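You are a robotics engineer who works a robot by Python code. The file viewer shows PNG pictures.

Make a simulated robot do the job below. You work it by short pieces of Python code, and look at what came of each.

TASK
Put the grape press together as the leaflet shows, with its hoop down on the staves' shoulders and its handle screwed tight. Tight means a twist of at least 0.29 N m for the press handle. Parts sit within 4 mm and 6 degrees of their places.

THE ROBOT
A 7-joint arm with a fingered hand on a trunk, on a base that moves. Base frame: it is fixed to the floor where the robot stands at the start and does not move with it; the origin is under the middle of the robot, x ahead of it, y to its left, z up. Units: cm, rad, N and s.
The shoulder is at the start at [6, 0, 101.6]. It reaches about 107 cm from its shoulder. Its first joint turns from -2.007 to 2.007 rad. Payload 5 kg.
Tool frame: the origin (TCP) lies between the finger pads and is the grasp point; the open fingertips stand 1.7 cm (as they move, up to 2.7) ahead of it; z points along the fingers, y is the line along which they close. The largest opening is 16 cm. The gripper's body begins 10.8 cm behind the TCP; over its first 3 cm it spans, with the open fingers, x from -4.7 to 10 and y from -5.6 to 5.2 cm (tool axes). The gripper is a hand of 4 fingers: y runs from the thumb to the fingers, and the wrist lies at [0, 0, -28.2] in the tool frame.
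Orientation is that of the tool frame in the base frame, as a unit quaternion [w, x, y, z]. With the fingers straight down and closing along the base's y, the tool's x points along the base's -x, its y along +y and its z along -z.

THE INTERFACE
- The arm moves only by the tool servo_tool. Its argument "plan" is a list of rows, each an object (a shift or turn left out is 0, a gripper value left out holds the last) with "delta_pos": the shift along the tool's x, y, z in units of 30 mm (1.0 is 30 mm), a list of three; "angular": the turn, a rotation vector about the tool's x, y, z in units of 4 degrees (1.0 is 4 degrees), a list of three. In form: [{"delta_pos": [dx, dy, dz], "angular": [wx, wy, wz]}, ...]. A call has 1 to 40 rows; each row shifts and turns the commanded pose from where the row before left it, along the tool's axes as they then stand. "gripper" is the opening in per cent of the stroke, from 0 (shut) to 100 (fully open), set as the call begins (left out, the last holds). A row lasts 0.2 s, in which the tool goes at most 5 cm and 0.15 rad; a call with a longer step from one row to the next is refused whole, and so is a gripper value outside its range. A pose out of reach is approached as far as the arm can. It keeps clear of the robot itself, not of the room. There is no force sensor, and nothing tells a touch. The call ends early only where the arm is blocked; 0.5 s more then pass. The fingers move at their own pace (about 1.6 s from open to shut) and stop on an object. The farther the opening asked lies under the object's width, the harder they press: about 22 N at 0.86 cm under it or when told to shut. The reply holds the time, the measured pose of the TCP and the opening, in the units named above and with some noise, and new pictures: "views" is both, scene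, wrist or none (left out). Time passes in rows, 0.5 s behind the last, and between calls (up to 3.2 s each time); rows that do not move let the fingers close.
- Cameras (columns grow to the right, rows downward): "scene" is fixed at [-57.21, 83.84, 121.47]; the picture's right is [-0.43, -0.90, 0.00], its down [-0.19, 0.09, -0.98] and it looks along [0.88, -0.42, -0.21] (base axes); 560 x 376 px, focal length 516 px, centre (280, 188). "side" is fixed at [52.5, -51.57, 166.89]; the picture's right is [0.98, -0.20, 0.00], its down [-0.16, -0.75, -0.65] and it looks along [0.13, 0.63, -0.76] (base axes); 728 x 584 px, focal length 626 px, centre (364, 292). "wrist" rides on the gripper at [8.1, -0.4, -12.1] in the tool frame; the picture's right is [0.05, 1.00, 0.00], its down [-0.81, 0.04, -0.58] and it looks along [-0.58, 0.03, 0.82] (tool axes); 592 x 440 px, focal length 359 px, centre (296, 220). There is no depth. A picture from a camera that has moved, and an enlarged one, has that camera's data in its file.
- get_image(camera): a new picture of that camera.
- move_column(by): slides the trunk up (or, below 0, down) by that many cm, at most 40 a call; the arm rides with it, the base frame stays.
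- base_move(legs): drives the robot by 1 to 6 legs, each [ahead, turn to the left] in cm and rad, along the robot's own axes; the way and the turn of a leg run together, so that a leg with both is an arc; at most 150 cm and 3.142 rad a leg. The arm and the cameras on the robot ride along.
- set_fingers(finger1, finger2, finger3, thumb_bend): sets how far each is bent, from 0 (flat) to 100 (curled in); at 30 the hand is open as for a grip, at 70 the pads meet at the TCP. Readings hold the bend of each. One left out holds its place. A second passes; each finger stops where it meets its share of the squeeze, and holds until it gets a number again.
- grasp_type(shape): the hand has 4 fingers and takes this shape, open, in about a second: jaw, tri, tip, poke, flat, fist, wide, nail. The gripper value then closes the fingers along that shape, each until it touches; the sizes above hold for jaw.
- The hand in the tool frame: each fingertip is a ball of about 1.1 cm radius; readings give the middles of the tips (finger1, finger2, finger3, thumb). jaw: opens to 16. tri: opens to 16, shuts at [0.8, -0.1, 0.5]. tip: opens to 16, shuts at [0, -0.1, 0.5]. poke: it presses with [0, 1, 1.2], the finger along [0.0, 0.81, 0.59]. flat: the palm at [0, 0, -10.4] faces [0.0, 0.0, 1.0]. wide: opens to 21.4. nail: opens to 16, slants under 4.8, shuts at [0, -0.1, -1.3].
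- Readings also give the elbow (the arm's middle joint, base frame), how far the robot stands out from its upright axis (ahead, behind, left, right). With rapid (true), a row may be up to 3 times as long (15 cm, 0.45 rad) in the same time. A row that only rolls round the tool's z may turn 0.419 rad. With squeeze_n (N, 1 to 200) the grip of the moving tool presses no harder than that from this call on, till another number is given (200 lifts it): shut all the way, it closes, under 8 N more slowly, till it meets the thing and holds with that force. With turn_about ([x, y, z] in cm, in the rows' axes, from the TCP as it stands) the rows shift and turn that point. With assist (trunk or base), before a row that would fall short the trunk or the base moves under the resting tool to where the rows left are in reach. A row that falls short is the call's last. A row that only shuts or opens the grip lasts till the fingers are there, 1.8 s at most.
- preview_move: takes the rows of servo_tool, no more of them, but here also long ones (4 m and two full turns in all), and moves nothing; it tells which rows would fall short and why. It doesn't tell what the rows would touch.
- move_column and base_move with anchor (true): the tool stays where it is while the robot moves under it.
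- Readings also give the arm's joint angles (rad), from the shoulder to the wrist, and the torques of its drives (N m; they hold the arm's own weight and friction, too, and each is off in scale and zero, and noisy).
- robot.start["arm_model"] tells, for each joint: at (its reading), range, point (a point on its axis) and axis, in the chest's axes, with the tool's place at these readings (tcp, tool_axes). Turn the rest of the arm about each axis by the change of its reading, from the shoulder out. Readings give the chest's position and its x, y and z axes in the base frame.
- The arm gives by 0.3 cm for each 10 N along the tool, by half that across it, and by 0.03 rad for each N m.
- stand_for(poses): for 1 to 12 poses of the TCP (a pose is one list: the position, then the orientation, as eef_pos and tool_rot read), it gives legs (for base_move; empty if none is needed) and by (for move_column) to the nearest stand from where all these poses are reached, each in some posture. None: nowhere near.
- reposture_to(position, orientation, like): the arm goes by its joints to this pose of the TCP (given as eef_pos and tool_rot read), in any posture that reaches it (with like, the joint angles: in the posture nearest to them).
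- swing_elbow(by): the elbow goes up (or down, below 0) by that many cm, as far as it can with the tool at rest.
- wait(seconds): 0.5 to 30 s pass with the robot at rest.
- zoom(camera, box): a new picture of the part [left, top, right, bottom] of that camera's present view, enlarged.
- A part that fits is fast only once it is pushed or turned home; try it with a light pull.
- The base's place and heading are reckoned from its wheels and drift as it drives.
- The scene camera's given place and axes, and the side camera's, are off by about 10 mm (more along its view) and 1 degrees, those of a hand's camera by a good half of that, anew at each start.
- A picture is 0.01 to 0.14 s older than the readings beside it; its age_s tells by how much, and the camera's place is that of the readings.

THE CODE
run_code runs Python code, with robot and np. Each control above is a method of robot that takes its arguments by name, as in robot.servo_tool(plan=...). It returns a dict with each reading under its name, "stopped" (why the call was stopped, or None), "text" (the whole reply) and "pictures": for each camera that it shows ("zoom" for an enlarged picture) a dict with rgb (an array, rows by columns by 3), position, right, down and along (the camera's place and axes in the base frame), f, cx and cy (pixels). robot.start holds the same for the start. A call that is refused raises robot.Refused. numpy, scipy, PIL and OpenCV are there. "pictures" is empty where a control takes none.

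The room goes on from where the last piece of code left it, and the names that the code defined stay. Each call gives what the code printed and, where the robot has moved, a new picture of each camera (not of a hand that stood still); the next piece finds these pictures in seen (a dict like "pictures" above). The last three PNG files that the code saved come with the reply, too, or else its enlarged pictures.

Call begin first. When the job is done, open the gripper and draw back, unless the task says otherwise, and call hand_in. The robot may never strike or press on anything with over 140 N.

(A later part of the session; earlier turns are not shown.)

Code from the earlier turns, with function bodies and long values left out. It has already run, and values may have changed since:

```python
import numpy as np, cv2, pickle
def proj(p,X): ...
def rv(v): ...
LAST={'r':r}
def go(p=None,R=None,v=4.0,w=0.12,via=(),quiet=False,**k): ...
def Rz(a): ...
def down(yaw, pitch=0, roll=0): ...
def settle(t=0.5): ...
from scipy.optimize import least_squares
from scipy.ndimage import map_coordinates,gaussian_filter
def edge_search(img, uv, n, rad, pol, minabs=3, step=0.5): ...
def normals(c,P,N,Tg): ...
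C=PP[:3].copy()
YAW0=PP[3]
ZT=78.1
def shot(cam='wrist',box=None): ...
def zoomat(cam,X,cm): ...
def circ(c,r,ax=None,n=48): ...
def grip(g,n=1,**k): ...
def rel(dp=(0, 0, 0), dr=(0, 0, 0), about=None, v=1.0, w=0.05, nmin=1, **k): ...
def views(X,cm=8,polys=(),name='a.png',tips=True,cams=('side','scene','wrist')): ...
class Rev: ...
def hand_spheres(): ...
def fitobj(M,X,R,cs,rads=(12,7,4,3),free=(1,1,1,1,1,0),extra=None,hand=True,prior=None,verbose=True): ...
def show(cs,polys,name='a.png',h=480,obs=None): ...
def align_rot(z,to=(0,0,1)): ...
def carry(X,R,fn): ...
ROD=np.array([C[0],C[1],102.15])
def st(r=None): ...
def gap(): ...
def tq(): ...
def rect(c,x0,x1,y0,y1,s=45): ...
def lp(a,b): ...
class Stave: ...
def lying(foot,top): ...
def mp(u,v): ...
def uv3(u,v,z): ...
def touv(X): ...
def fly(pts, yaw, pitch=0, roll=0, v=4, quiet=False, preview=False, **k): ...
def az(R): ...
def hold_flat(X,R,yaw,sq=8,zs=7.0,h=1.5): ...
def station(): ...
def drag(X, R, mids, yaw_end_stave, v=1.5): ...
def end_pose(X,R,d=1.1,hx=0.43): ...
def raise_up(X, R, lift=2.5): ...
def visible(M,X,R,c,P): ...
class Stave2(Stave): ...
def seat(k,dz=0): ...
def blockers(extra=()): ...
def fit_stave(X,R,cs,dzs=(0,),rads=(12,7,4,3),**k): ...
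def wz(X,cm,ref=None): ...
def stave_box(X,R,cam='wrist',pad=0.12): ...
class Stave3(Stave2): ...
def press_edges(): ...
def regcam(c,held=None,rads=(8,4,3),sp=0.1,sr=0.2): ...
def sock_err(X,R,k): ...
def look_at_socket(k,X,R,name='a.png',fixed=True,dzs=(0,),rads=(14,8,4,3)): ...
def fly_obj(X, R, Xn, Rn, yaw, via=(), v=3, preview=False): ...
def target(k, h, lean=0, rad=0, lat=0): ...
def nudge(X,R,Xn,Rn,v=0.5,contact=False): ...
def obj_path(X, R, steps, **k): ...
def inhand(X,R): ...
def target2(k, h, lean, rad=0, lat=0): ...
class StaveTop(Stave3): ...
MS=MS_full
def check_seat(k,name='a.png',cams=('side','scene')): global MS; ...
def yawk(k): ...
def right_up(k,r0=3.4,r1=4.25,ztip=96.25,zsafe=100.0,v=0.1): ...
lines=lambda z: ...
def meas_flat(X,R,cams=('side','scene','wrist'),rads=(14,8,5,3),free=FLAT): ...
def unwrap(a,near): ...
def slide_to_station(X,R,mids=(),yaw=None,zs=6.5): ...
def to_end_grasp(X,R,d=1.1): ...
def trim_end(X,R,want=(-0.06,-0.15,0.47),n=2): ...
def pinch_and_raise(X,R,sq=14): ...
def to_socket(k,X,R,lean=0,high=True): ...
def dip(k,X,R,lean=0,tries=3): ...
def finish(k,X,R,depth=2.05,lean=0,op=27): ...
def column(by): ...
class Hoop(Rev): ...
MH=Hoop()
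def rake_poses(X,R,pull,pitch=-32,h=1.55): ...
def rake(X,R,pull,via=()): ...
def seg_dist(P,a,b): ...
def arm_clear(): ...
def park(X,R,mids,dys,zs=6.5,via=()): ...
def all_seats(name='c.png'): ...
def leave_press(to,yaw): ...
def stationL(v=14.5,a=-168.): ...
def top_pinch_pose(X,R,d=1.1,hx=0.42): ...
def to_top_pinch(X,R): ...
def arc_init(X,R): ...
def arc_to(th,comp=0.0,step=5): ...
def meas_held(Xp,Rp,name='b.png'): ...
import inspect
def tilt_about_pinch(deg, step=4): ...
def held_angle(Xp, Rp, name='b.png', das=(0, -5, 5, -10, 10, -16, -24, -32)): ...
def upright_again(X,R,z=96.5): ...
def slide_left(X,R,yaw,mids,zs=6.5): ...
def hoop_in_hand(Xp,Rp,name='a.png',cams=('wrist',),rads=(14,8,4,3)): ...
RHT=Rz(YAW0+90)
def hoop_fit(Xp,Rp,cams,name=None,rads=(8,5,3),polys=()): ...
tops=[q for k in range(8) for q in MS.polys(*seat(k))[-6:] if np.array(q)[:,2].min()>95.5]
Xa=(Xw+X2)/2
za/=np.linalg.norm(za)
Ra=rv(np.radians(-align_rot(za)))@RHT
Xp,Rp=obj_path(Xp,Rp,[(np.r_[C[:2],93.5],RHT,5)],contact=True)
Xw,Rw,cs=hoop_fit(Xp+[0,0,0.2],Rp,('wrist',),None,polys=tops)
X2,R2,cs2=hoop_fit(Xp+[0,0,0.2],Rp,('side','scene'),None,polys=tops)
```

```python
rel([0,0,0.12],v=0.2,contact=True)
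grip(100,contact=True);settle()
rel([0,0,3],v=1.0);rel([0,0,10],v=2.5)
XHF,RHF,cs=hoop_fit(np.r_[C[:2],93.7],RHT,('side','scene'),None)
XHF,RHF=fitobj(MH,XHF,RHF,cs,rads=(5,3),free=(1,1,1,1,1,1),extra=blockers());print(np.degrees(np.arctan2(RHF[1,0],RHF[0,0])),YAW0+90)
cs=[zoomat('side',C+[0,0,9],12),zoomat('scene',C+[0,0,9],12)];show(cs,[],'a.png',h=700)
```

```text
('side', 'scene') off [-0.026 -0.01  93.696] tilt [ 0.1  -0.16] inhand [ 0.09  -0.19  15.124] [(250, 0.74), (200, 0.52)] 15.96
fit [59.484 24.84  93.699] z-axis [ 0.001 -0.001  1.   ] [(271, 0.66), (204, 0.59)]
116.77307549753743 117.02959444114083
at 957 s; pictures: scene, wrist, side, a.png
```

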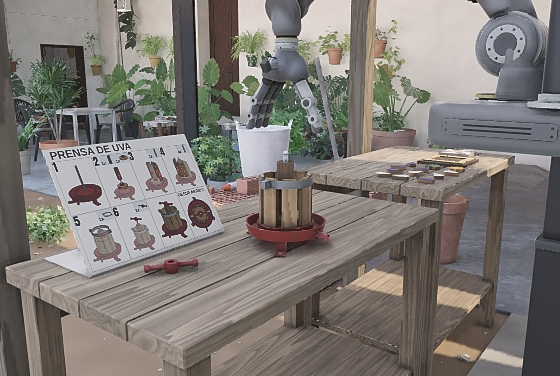

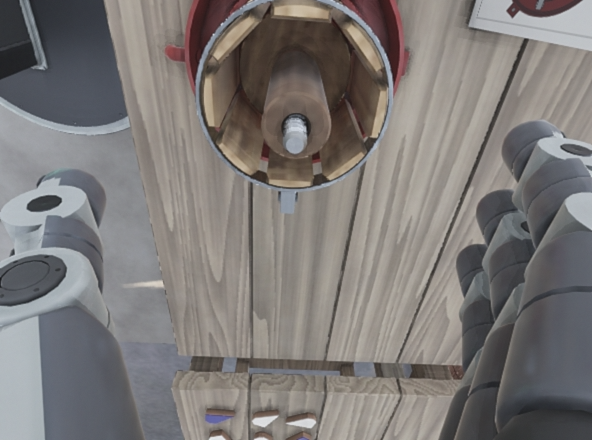

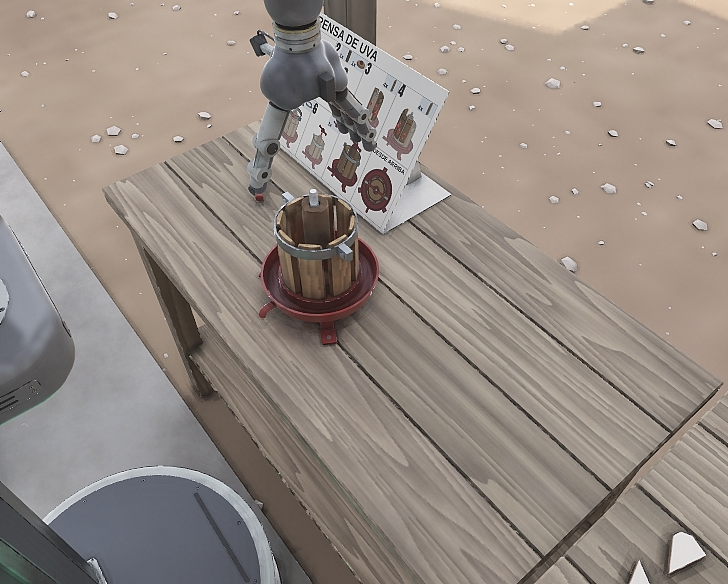

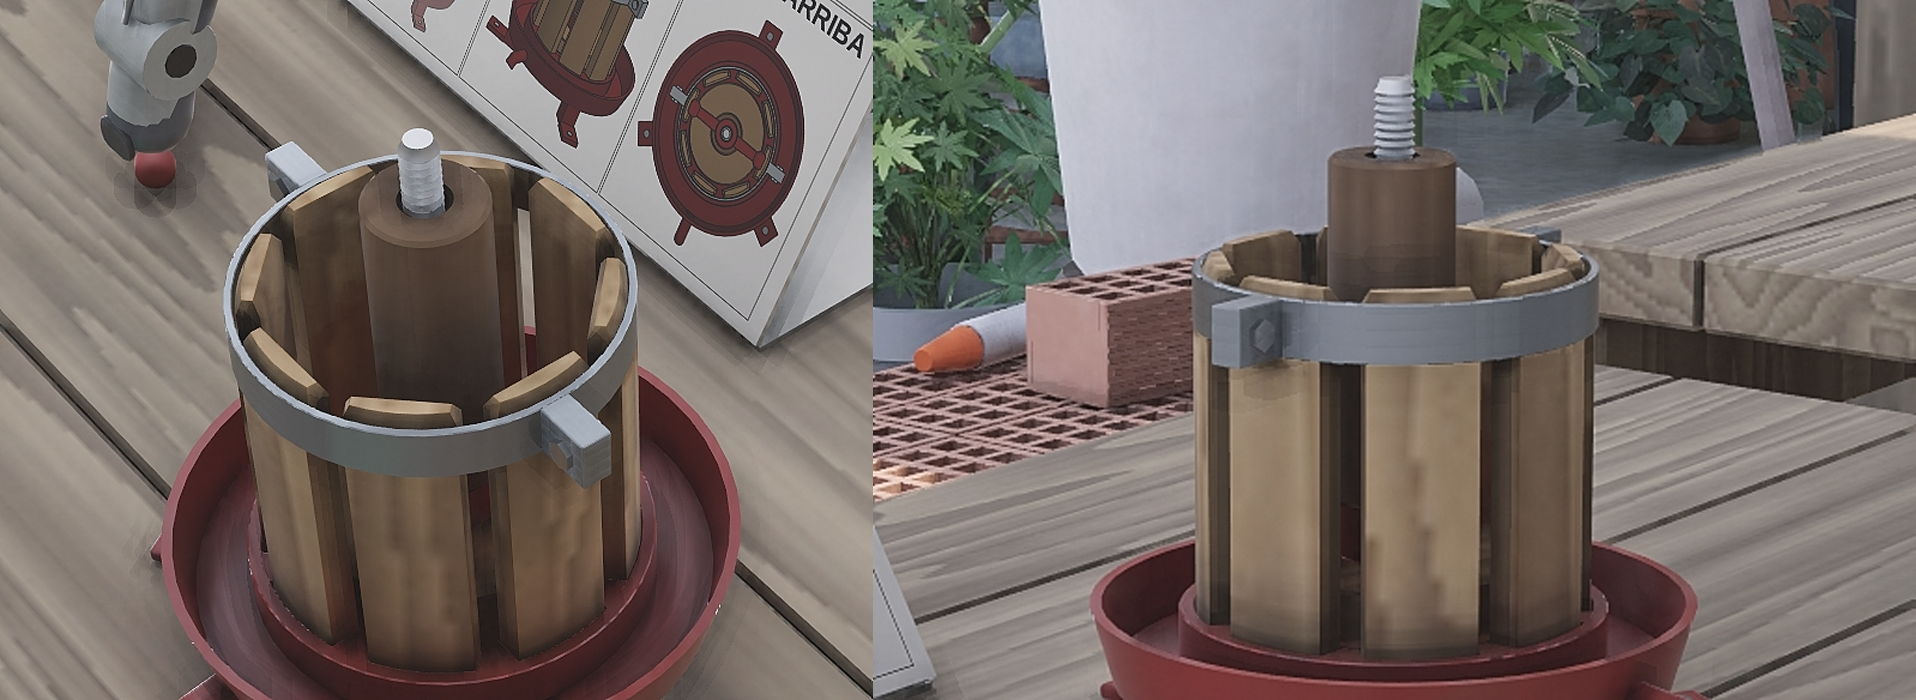

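```python
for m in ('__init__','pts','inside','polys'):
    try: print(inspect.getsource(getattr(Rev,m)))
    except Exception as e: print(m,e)
print(type(MH),[ (k) for k in vars(MH)])
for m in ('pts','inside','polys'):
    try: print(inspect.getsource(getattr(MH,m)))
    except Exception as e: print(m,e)
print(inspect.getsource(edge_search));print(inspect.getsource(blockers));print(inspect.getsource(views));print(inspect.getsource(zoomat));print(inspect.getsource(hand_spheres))
XN=np.array([51.18,57.22,ZT]);
via=[uv3(66,15,108),uv3(70,27,96),np.r_[XN[:2],ZT+9]]
grip(35)
print(fly(via,-94.4,preview=True));fly(via,-94.4,v=3);arm_clear()
views(XN+[0,0,1.2],7,[],'a.png')
```

```text
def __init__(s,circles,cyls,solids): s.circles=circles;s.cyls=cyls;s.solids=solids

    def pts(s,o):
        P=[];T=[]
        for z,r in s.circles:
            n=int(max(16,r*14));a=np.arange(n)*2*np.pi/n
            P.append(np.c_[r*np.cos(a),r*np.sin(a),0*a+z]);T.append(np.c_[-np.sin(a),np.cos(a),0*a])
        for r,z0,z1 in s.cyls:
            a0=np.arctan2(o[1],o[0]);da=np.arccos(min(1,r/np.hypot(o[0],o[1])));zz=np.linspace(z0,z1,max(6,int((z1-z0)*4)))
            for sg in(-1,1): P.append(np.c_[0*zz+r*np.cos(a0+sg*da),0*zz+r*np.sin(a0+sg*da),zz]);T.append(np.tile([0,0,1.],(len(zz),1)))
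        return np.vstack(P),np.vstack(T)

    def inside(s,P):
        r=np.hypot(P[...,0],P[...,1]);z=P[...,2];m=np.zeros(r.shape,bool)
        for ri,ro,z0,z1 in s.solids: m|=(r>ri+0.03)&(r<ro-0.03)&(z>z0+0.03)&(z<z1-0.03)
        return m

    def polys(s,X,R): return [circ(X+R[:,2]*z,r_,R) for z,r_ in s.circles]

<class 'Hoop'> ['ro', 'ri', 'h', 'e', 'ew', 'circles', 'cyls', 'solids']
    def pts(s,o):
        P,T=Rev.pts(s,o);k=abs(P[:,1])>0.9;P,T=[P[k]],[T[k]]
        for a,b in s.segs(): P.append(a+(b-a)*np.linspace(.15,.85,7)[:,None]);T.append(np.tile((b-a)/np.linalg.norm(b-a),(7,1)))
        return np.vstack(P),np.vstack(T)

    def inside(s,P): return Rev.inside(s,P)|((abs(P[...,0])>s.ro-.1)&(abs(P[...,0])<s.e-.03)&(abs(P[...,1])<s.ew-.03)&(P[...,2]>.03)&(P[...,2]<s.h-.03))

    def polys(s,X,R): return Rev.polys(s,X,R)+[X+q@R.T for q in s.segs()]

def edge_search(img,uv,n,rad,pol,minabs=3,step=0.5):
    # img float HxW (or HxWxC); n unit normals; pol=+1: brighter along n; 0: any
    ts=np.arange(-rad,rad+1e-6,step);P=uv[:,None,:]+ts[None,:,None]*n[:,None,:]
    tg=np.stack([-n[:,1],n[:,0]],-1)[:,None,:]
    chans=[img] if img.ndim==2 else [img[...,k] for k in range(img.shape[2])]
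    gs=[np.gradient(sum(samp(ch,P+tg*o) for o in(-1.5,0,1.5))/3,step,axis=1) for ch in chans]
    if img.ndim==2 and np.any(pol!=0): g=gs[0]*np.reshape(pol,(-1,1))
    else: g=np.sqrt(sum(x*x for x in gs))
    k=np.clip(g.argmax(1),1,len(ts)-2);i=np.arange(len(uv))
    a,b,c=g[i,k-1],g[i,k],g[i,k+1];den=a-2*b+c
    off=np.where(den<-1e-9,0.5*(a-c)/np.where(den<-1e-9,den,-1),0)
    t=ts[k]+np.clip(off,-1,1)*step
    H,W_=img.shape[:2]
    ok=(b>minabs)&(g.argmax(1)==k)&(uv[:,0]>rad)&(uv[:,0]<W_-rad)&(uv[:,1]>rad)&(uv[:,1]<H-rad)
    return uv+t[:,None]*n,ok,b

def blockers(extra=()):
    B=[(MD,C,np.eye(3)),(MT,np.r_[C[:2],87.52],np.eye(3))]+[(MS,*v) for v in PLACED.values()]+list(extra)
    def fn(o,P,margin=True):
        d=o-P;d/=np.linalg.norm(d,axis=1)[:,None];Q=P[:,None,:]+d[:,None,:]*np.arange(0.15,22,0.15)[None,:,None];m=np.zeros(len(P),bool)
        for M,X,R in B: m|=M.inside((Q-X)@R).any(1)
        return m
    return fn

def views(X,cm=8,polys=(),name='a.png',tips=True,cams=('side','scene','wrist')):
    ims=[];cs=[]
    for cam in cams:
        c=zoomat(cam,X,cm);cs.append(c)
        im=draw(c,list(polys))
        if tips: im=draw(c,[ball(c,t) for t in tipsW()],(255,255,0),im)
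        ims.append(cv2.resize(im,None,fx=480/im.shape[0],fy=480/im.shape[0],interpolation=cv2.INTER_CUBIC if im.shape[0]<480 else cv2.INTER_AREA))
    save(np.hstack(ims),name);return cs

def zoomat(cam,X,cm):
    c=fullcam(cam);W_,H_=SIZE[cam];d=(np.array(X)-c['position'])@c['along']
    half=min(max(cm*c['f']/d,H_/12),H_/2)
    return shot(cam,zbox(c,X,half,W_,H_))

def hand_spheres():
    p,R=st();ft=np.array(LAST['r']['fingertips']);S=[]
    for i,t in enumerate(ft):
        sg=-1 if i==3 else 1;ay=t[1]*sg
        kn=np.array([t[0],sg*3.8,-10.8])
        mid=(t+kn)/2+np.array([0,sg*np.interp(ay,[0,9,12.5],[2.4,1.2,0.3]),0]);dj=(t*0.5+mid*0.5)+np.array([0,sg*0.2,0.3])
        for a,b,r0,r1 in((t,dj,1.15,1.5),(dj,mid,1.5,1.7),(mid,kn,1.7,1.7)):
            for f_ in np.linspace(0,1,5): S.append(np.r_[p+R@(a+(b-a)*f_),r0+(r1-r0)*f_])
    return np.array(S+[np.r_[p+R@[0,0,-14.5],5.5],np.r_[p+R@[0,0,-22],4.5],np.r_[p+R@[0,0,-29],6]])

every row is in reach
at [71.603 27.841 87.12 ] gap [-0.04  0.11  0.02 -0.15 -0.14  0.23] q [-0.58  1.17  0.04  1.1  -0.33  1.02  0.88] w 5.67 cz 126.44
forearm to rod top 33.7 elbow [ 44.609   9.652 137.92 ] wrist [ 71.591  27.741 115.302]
at 964 s; pictures: scene, wrist, side, a.png
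```

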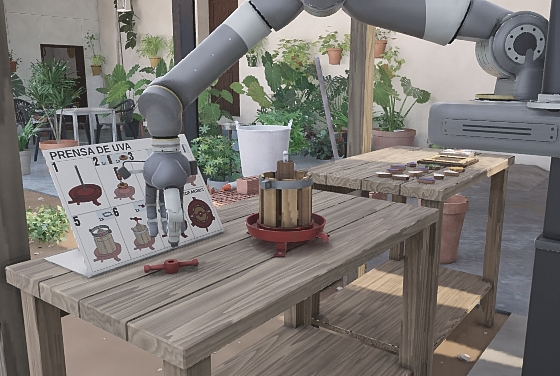

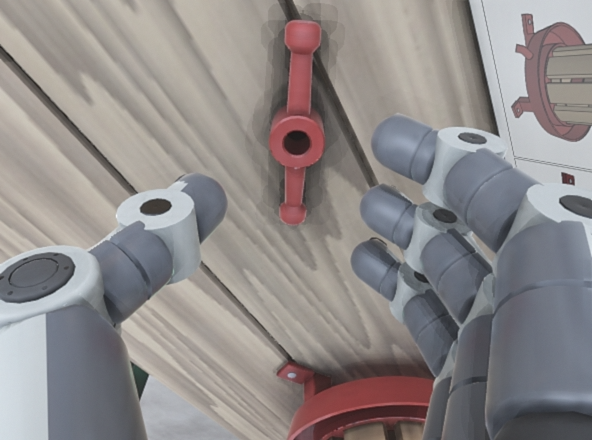

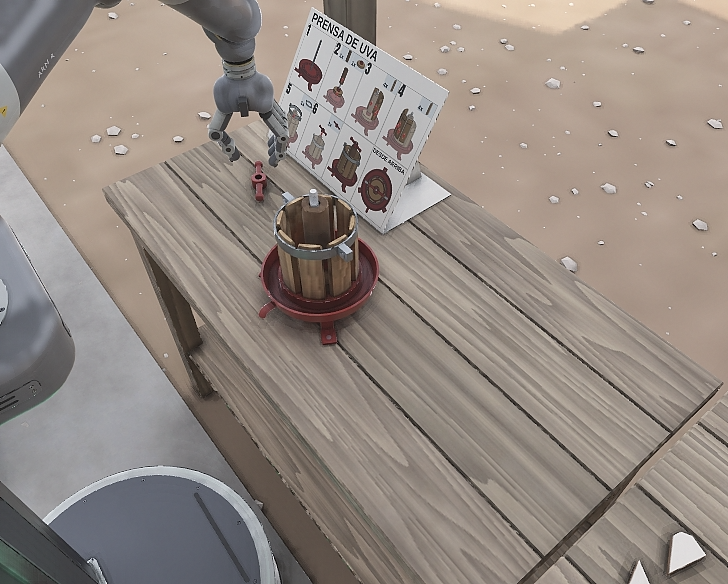

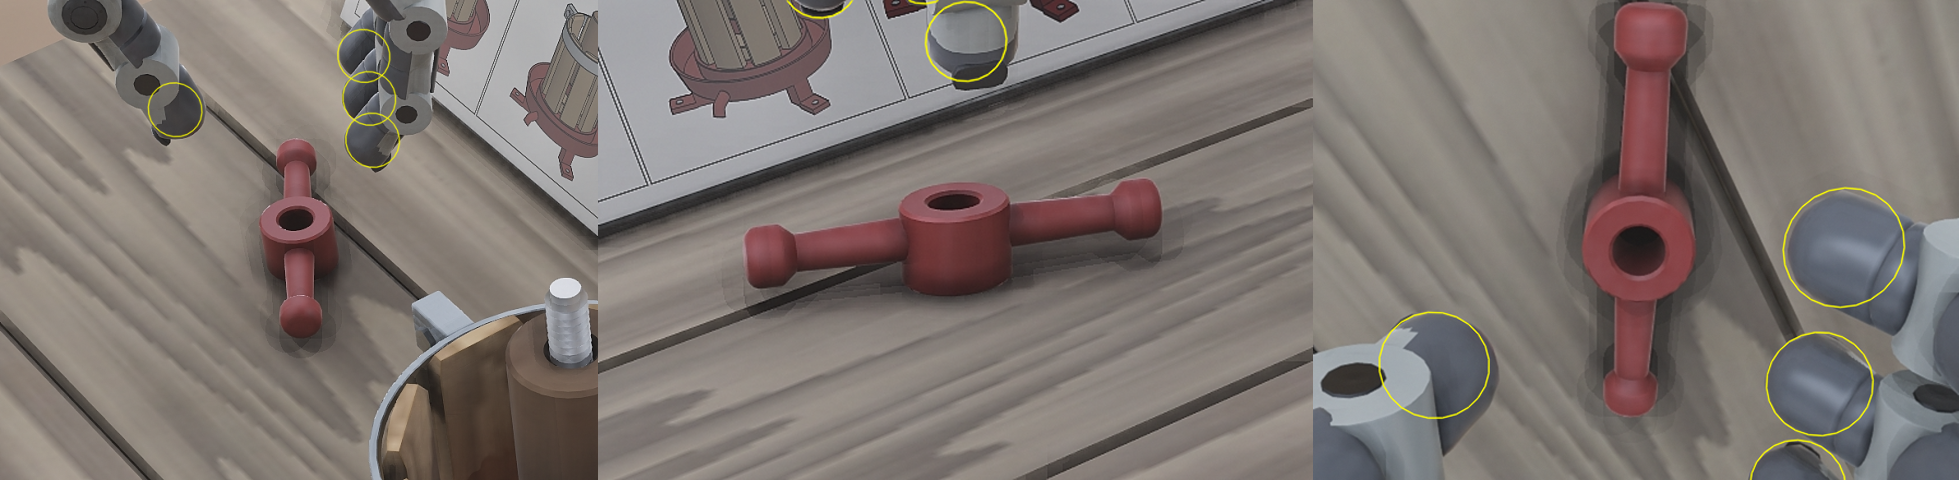

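```python
class Handle:
    def __init__(s,ro=1.6,h=2.4,rh=0.78,za=1.45,ra=0.57,rk=0.9,k0=4.95,k1=5.9): s.__dict__.update(ro=ro,h=h,rh=rh,za=za,ra=ra,rk=rk,k0=k0,k1=k1)
    def pts(s,o):
        P,T=Rev([(s.h,s.rh),(s.h-0.05,s.ro-0.05),(0.06,s.ro-0.04)],[(s.ro,0.2,s.h-0.2)],[]).pts(o);P=[P];T=[T]
        # arms: cylinders along x
        oy,oz=o[1],o[2]-s.za;a0=np.arctan2(oz,oy)
        for r,x0,x1,n in((s.ra,2.0,4.4,10),(s.rk,s.k0+0.1,s.k1-0.15,5)):
            da=np.arccos(min(1,r/np.hypot(oy,oz)))
            for sx in(-1,1):
                xx=np.linspace(x0,x1,n)*sx
                for sg in(-1,1): P.append(np.c_[xx,0*xx+r*np.cos(a0+sg*da),0*xx+s.za+r*np.sin(a0+sg*da)]);T.append(np.tile([1.,0,0],(n,1)))
        return np.vstack(P),np.vstack(T)
    def inside(s,P):
        r=np.hypot(P[...,0],P[...,1]);z=P[...,2];x=abs(P[...,0]);q=np.hypot(P[...,1],z-s.za)
        return ((r>s.rh+.03)&(r<s.ro-.08)&(z>0.08)&(z<s.h-.08))|((x>1.4)&(x<s.k0)&(q<s.ra-.04))|((x>s.k0-.15)&(x<s.k1+.2)&(q<s.rk-.04))
    def polys(s,X,R):
        L=[circ(X+R[:,2]*z,r_,R) for z,r_ in((s.h,s.rh),(s.h-.05,s.ro-.05),(0.06,s.ro-.04))];Rx=R@rv([0,np.pi/2,0])
        for sx in(-1,1):
            for x,r_ in((2.0,s.ra),(4.4,s.ra),(s.k0,s.rk),(s.k1,s.rk)): L.append(circ(X+R@[sx*x,0,s.za],r_,Rx))
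        return L
MN=Handle();RN=Rz(85.6)
cs=[zoomat(c,XN+[0,0,1.2],7) for c in('side','scene','wrist')]
XN,RN=fitobj(MN,XN,RN,cs,rads=(10,6,4,3),free=(1,1,1,1,1,1))
# sizes
obs=fitobj.obs
def sizefit(M,X,R,cs,keys):
    x0=np.array([getattr(M,k) for k in keys]);imgs=[gaussian_filter(c['rgb'].astype(float),(0.8,0.8,0)) for c in cs];ob=[]
    for c,img in zip(cs,imgs):
        o=R.T@(c['position']-X);P,T=M.pts(o);d=o-P;d/=np.linalg.norm(d,axis=1)[:,None]
        vis=~M.inside(P[:,None,:]+d[:,None,:]*np.arange(0.1,12,0.08)[None,:,None]).any(1)
        uv,n=normals(c,X+P@R.T,None,T@R.T);m,ok,g=edge_search(img,uv,n,5,0,3);ob.append((o,vis&ok,m,n))
    def f(x):
        M2=Handle(**{**vars(M),**dict(zip(keys,x[:len(keys)]))});out=[]
        for i,(c,(o,k,m,n)) in enumerate(zip(cs,ob)):
            P,_=M2.pts(o);out.append((((proj(c,X+P@R.T)+x[len(keys)+2*i:len(keys)+2*i+2])-m)*n).sum(1)[k])
        return np.concatenate(out)
    s=least_squares(f,np.r_[x0,np.zeros(2*len(cs))],loss='cauchy');print(dict(zip(keys,s.x.round(3))),s.x[len(keys):].round(1),np.median(abs(s.fun)));return s.x[:len(keys)]
keys=['ro','h','rh','za','ra','rk']
try:
    x=sizefit(MN,XN,RN,cs,keys)
except Exception as e: print('ERR',e)
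print(np.degrees(np.arctan2(RN[1,0],RN[0,0])));show(cs,MN.polys(XN,RN),'a.png')
```

```text
fit [51.221 57.294 78.091] z-axis [-0.006  0.004  1.   ] [(106, 1.02), (103, 0.78), (108, 0.76)]
ERR operands could not be broadcast together with shapes (134,2) (132,2) 
85.36852641829115
at 964 s; pictures: a.png
```

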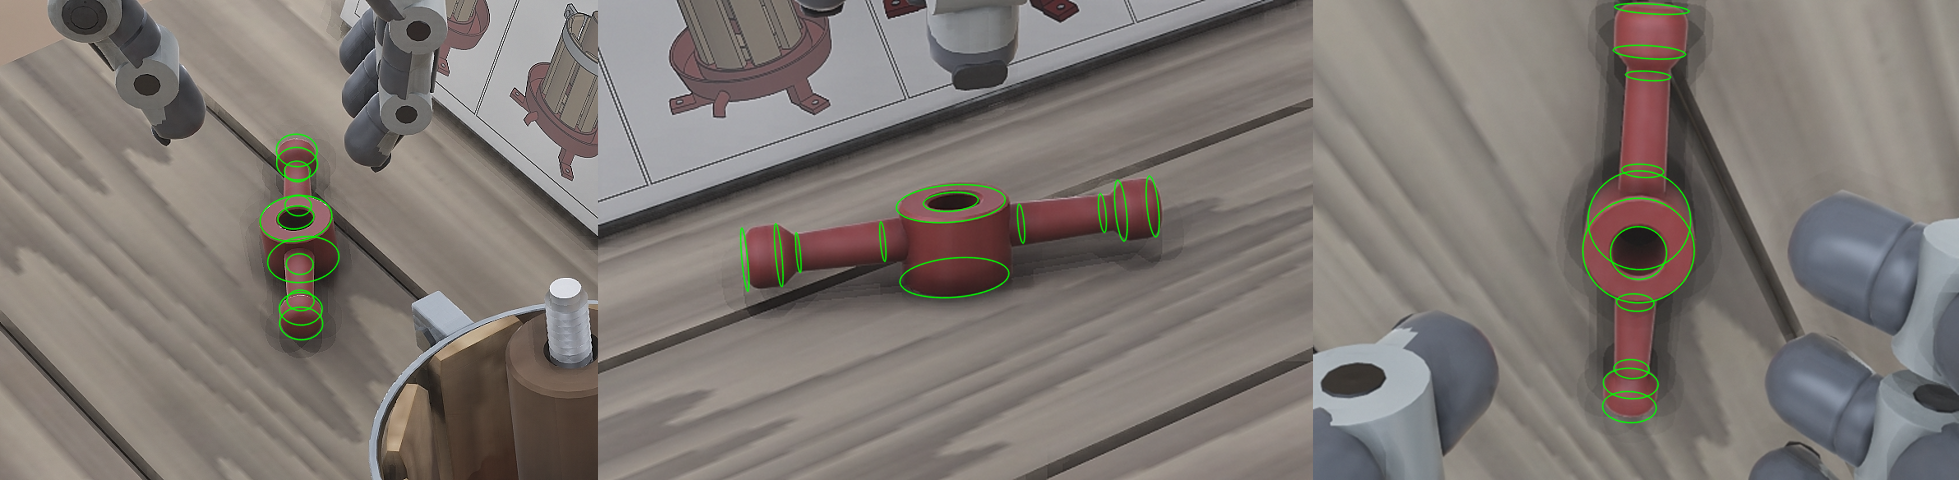

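```python
def hpts(s,o):
    P=[];T=[]
    for z,r,n in ((s.h,s.rh,20),(s.h-0.05,s.ro-0.05,28),(0.06,s.ro-0.04,28)):
        a=np.arange(n)*2*np.pi/n;P.append(np.c_[r*np.cos(a),r*np.sin(a),0*a+z]);T.append(np.c_[-np.sin(a),np.cos(a),0*a])
    a0=np.arctan2(o[1],o[0]);da=np.arccos(min(1,s.ro/np.hypot(o[0],o[1])));zz=np.linspace(0.2,s.h-0.2,8)
    for sg in(-1,1): P.append(np.c_[0*zz+s.ro*np.cos(a0+sg*da),0*zz+s.ro*np.sin(a0+sg*da),zz]);T.append(np.tile([0,0,1.],(8,1)))
    oy,oz=o[1],o[2]-s.za;a0=np.arctan2(oz,oy)
    for r,x0,x1,n in((s.ra,2.0,4.3,10),(s.rk,s.k0+0.1,s.k1-0.25,5)):
        da=np.arccos(min(1,r/np.hypot(oy,oz)))
        for sx in(-1,1):
            xx=np.linspace(x0,x1,n)*sx
            for sg in(-1,1): P.append(np.c_[xx,0*xx+r*np.cos(a0+sg*da),0*xx+s.za+r*np.sin(a0+sg*da)]);T.append(np.tile([1.,0,0],(n,1)))
    return np.vstack(P),np.vstack(T)
Handle.pts=hpts
for it in range(2):
    x=sizefit(MN,XN,RN,cs,keys);MN=Handle(**{**vars(MN),**dict(zip(keys,x))})
    XN,RN=fitobj(MN,XN,RN,cs,rads=(6,4,3),free=(1,1,1,1,1,1))
for c in cs: fitobj(MN,np.r_[XN[:2],ZT],Rz(85.4),[c],rads=(6,4,3),free=(1,1,0,0,0,1))
print(np.degrees(np.arctan2(RN[1,0],RN[0,0])));show(cs,MN.polys(XN,RN),'a.png')
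z=[zoomat('scene',ROD-[0,0,1.3],2),zoomat('side',ROD-[0,0,1.3],2)];show(z,[circ(ROD,0.7,np.eye(3))],'b.png',h=600)
```

```text
{'ro': np.float64(1.596), 'h': np.float64(2.374), 'rh': np.float64(0.75), 'za': np.float64(1.409), 'ra': np.float64(0.597), 'rk': np.float64(0.892)} [-0.7  0.4  2.3 -1.   0.3 -1.6] 0.6448847679276183
fit [51.224 57.332 78.116] z-axis [-0.006  0.006  1.   ] [(113, 0.81), (109, 0.75), (130, 0.64)]
{'ro': np.float64(1.592), 'h': np.float64(2.386), 'rh': np.float64(0.748), 'za': np.float64(1.414), 'ra': np.float64(0.598), 'rk': np.float64(0.894)} [-0.5  1.8  3.1 -0.4  0.3 -0.7] 0.6270016027835497
fit [51.227 57.332 78.11 ] z-axis [-0.007  0.007  1.   ] [(112, 0.81), (112, 0.83), (130, 0.59)]
fit [51.189 57.26  78.1  ] z-axis [0. 0. 1.] [(126, 0.73)]
fit [51.23  57.211 78.1  ] z-axis [0. 0. 1.] [(126, 0.79)]
fit [51.223 57.362 78.1  ] z-axis [0. 0. 1.] [(129, 0.51)]
85.36069290265593
at 964 s; pictures: a.png, b.png
```

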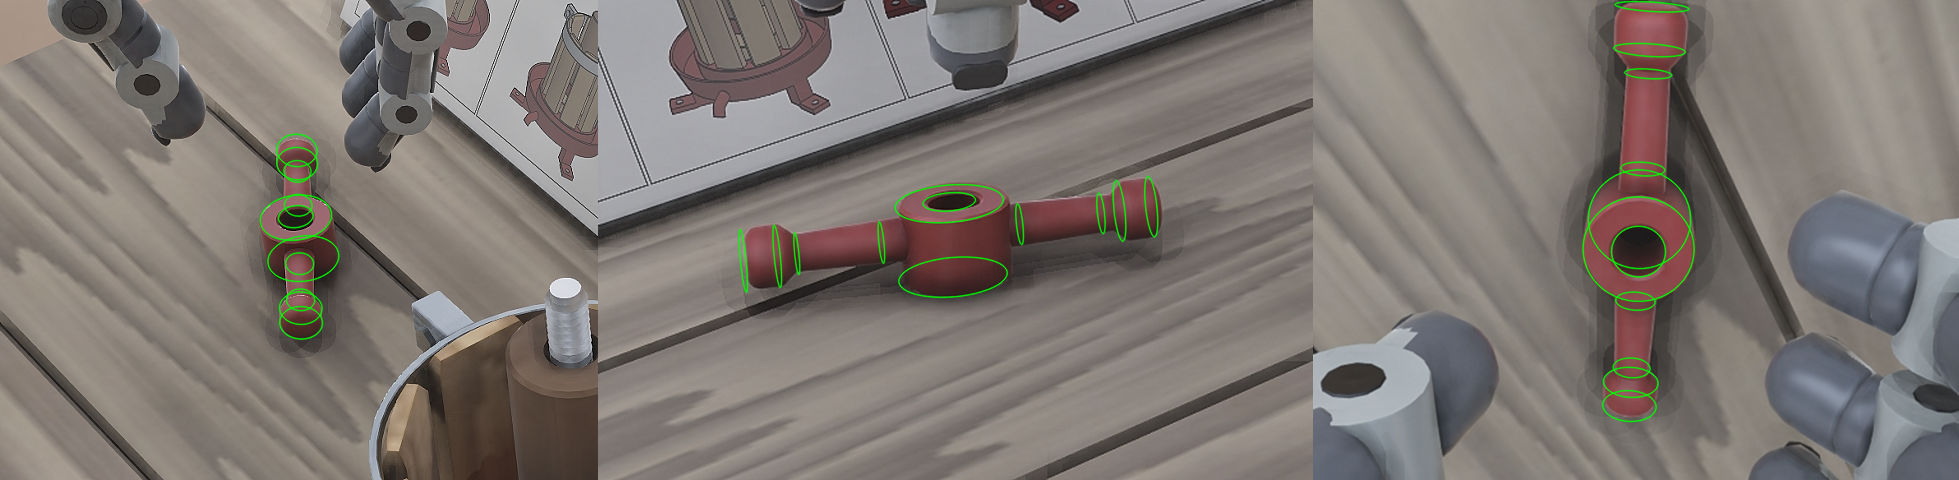

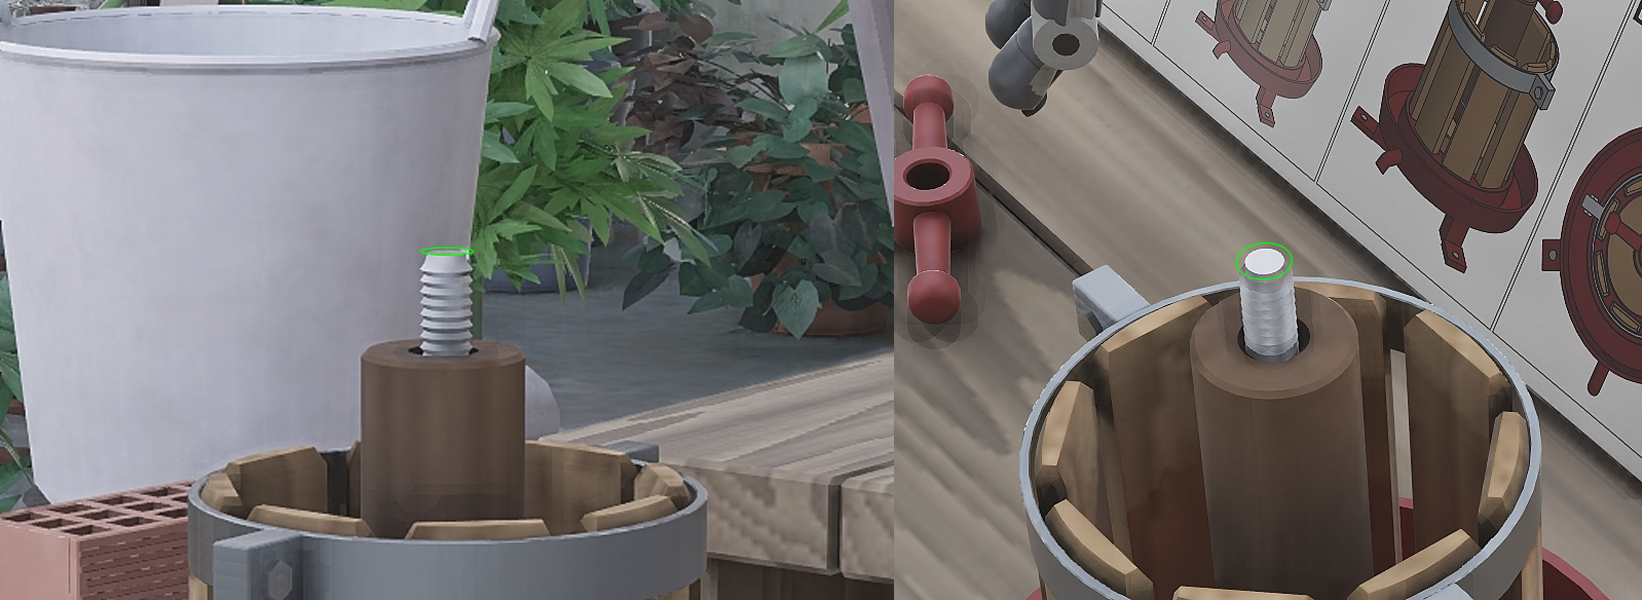

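```python
MN=Handle(ro=1.6,h=2.4,rh=0.75,za=1.41,ra=0.6,rk=0.9,k0=4.95,k1=5.85)
XN=np.array([51.215,57.30,ZT]);RN=Rz(85.4)
Rg=down(-94.6);pg=XN+[0,0,2.2]+Rg[:,1]*0.12
fly([pg+[0,0,2]],-94.6,v=1.5)
def hfit(Xp,Rp,cams=('wrist',),name=None,rads=(10,6,4,3),free=(1,1,1,1,1,1),cm=7,extra=None,polys=(),quiet=False):
    cs=[zoomat(c,Xp+Rp[:,2]*1.3,cm) for c in cams]
    X,R=fitobj(MN,Xp,Rp,cs,rads=rads,free=free,verbose=False,extra=extra);p,Rt=st()
    if not quiet: print(cams,'X',X,'yaw',np.degrees(np.arctan2(R[1,0],R[0,0])).round(1),'tilt',np.degrees(R[:2,2]).round(2),'inhand',Rt.T@(X-p),[(int(a),b) for a,b in fitobj.q])
    if name: show(cs,MN.polys(X,R)+list(polys),name)
    return X,R
hfit(XN,RN)
go(pg,Rg,v=0.4,contact=True);print(gap(),tq())
hfit(XN,RN)
r=grip(0,squeeze_n=12,contact=True);r=settle(1.5);print(r['width'],r['fingertips'],r['bend'],gap(),tq())
Xw,Rw=hfit(XN,RN)
views(XN+[0,0,1.2],6,MN.polys(Xw,Rw),'a.png')
```

```text
at [71.693 27.818 82.27 ] gap [-0.1   0.06 -0.03 -0.01 -0.14 -0.02] q [-0.58  1.27  0.04  1.05 -0.31  0.96  0.9 ] w 5.67 cz 126.5
('wrist',) X [51.219 57.331 78.047] yaw 85.4 tilt [-0.52  1.37] inhand [ 0.023 -0.105  4.249] [(127, 0.58)]
at [51.23 57.37 80.29] err [-0.105  0.08  -0.01 ] [ 0.    0.   -0.02] q [-0.59  1.31  0.04  1.02 -0.31  0.95  0.91] w 5.67 cz 126.5
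[-0.1   0.08 -0.01  0.    0.   -0.02] [  0.62 -37.35   1.18  -6.33   0.09  -0.13   0.18]
('wrist',) X [51.236 57.268 77.915] yaw 85.4 tilt [-0.23  0.86] inhand [-0.03  -0.097  2.385] [(123, 0.48)]
2.1 [[3.0, 1.31, 0.62], [-0.01, 2.28, 0.65], [-3.01, 1.32, 0.59], [-0.04, -2.67, 0.38]] [69.0, 64.0, 69.0, 63.0] [-0.11  0.07  0.01 -0.01 -0.16 -0.02] [  0.16 -36.41   0.57  -6.41  -0.01  -0.08   0.17]
('wrist',) X [51.199 57.32  77.992] yaw 85.1 tilt [0.29 0.08] inhand [ 0.019 -0.137  2.308] [(102, 0.46)]
at 970 s; pictures: scene, wrist, side, a.png
```

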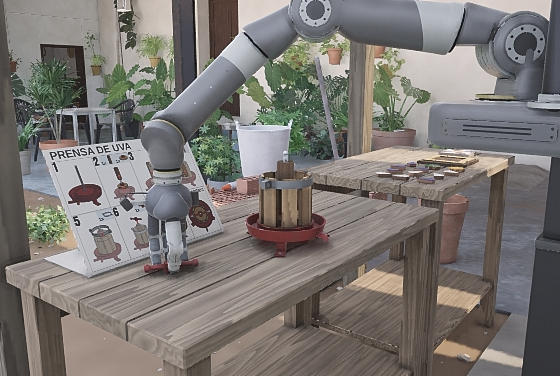

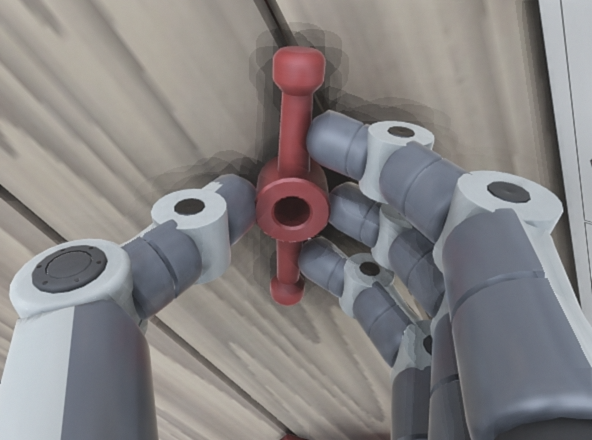

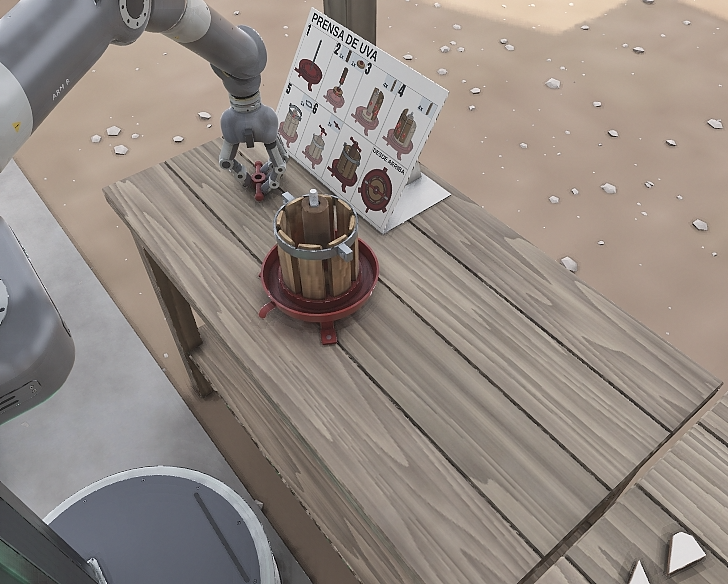

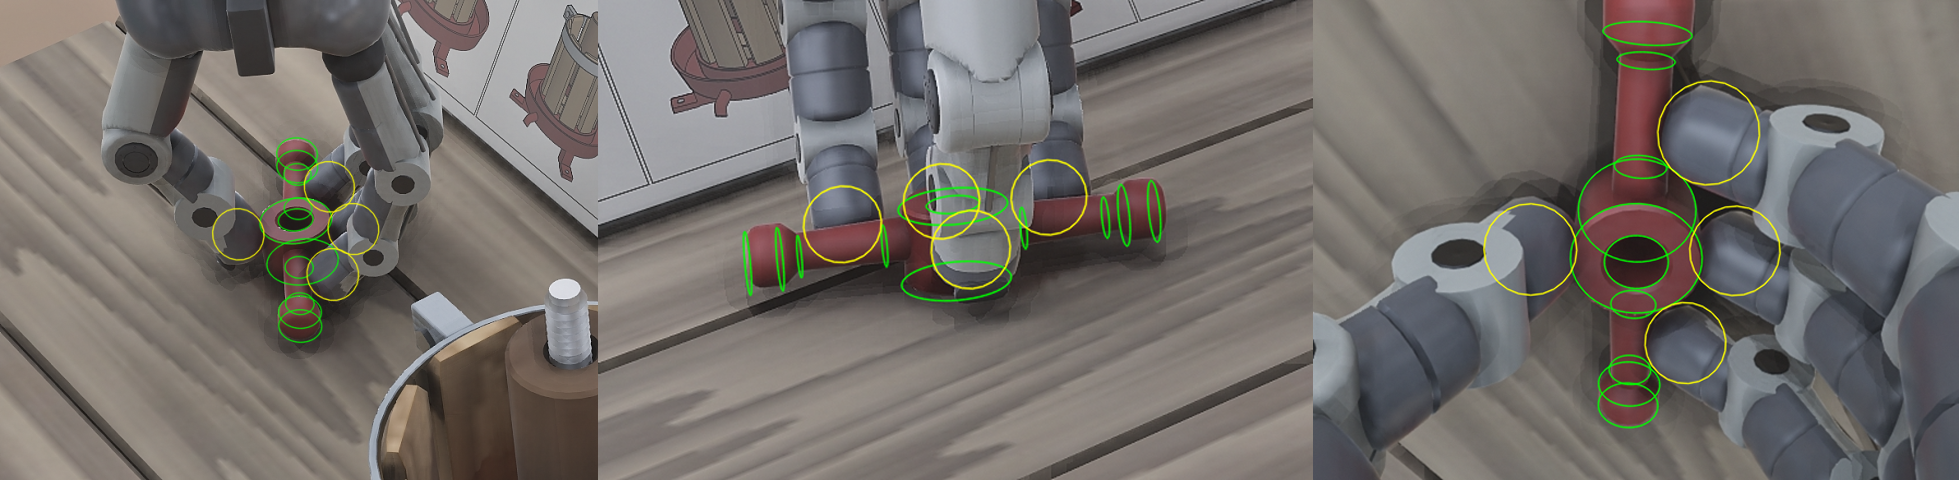

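```python
Xw=Xw+[0,0,0.08]
Xp,Rp=carry(Xw,Rw,lambda:rel([0,0,1.5],v=0.3));r=settle(1.5);print(r['width'],r['fingertips'])
Xw,Rw=hfit(Xp,Rp)
X2,R2=hfit(Xp,Rp,('side','scene'))
X3,R3=hfit(Xp,Rp,('side','scene','wrist'),'a.png')
```

```text
2.1 [[3.0, 1.31, 0.62], [-0.01, 2.28, 0.65], [-3.01, 1.32, 0.59], [-0.04, -2.67, 0.38]]
('wrist',) X [51.196 57.274 79.43 ] yaw 85.7 tilt [0.92 0.65] inhand [-0.028 -0.115  2.366] [(97, 0.41)]
('side', 'scene') X [51.249 57.216 79.588] yaw 85.1 tilt [-0.44 -0.15] inhand [-0.081 -0.057  2.208] [(79, 0.74), (81, 0.5)]
('side', 'scene', 'wrist') X [51.197 57.398 79.583] yaw 85.4 tilt [ 1.32 -0.45] inhand [ 0.096 -0.123  2.213] [(71, 0.73), (69, 0.66), (97, 0.83)]
at 973 s; pictures: scene, wrist, side, a.png
```

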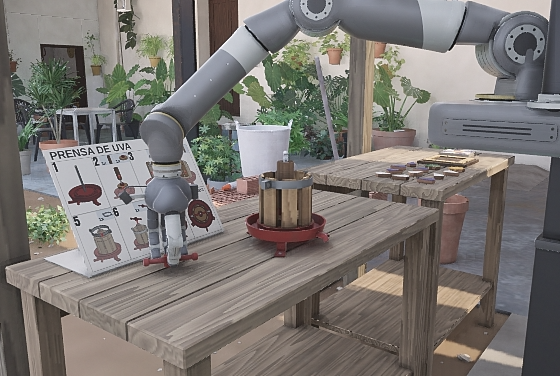

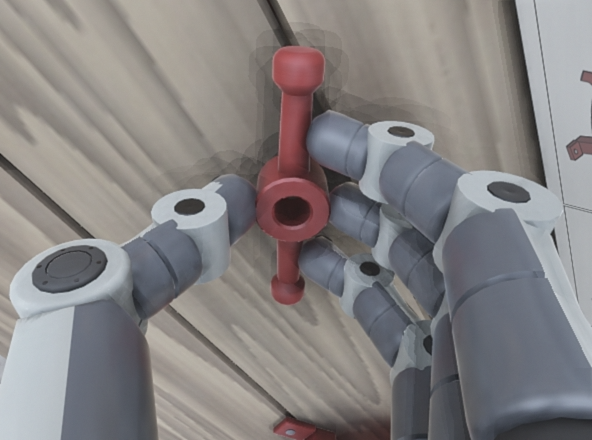

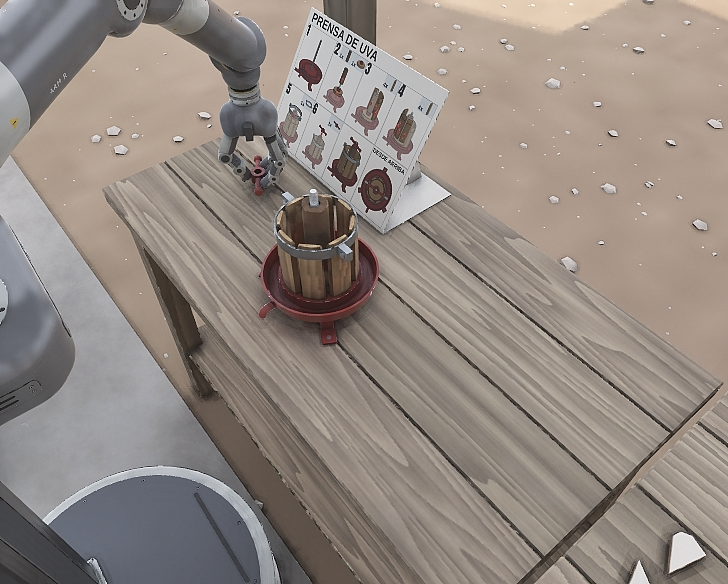

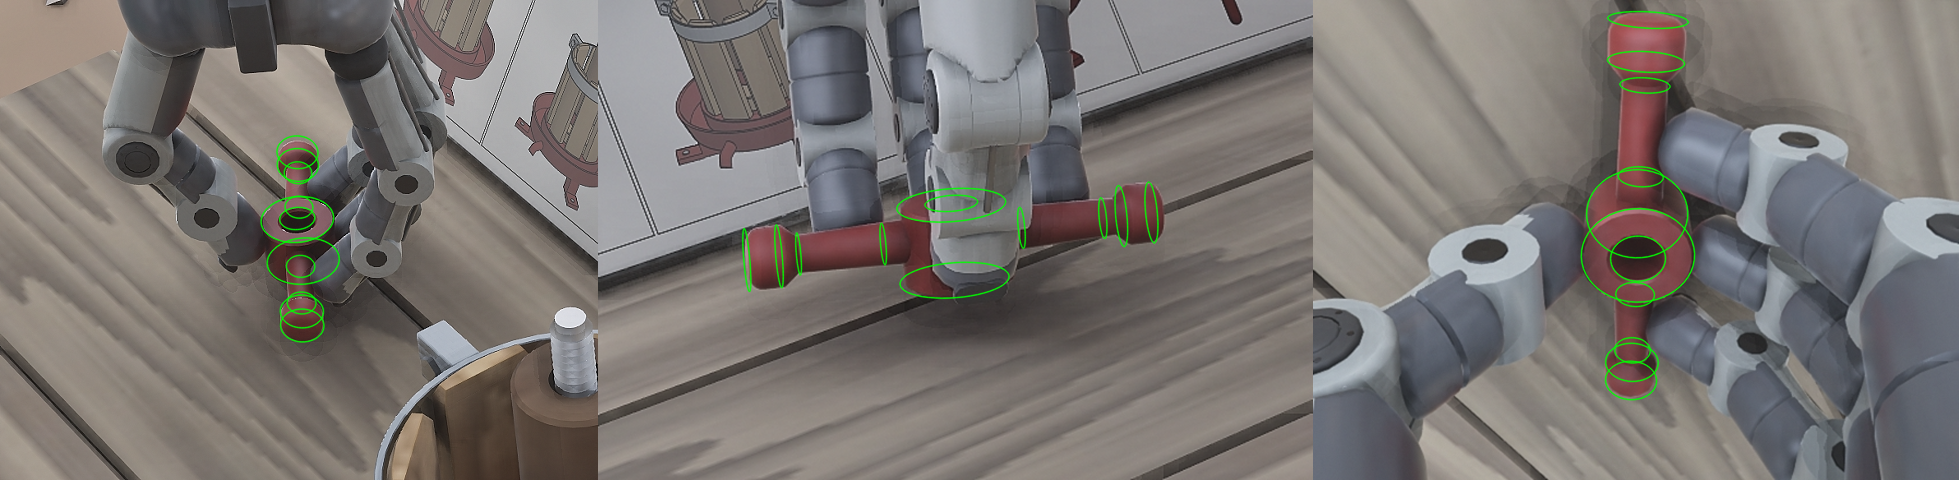

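```python
p,Rt=st();HOFF=np.array([-0.02,-0.11,2.24]);RHN=np.diag([1.,-1,-1])
def hpose():
    p,Rt=st();return p+Rt@HOFF,Rt@RHN
via=[np.r_[p[:2],92],uv3(68,20,107),np.r_[ROD[:2],108.5]]
print(ROD,fly(via,80,preview=True))
fly(via,80,v=2.5)
Rg=down(80);go(np.r_[ROD[:2],103.0]-Rg@HOFF,Rg,v=0.8);settle()
print(LAST['r']['text'])
rodp=[circ(ROD,0.5,np.eye(3)),circ(ROD-[0,0,0.5],0.7,np.eye(3))]
Xw,Rw=hfit(*hpose(),polys=rodp)
X2,R2=hfit(*hpose(),('side','scene'))
views(ROD+[0,0,1],4,MN.polys(*hpose())+rodp,'a.png',tips=False)
```

```text
[ 59.514  24.859 102.15 ] every row is in reach
at [ 64.375  -4.878 108.5  ] gap [ 0.04  0.04  0.   -0.06  0.08 -0.26] q [ 0.43  0.52  0.7   1.88 -0.7   1.05 -2.33] w 2.07 cz 126.48
at [ 59.37  24.81 105.28] err [-0.032 -0.048  0.04 ] [-0.16  0.01 -0.39] q [ 0.4   0.57  0.67  1.9  -0.73  0.97 -2.26] w 2.07 cz 126.48
t: 981.8
eef_pos: [59.38, 24.81, 105.29]
tool_rot: [-0.001, -0.64, 0.768, -0.001]
width: 2.07
shape: jaw
bend: [69.0, 64.0, 69.0, 63.0]
fingertips: [[3.0, 1.31, 0.62], [-0.01, 2.28, 0.65], [-3.01, 1.32, 0.59], [-0.04, -2.67, 0.38]]
joint angles: [0.403, 0.569, 0.67, 1.902, -0.728, 0.972, -2.265]
joint torques: [0.83, -25.06, 3.78, -6.86, 0.1, 0.17, 0.17]
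elbow: [39.91, 0.24, 157.22]
trunk travel left (down, up): [-87.4, 11.6]
robot x, y, heading: [11.07, -5.93, 0.443]
stands out: [64.2, 30.2, 34.5, 34.5]
chest position: [11.17, -5.65, 126.48]
chest axes: [[0.904, 0.4274, -0.0002], [-0.4274, 0.904, -0.0001], [0.0001, 0.0002, 1.0]]
('wrist',) X [ 59.551  24.803 102.91 ] yaw -100.8 tilt [-0.88  1.62] inhand [ 0.021 -0.159  2.335] [(96, 0.66)]
('side', 'scene') X [ 59.533  24.775 103.05 ] yaw -100.6 tilt [ 0.99 -0.56] inhand [ 0.052 -0.146  2.195] [(79, 0.78), (49, 0.88)]
at 982 s; pictures: scene, wrist, side, a.png
```

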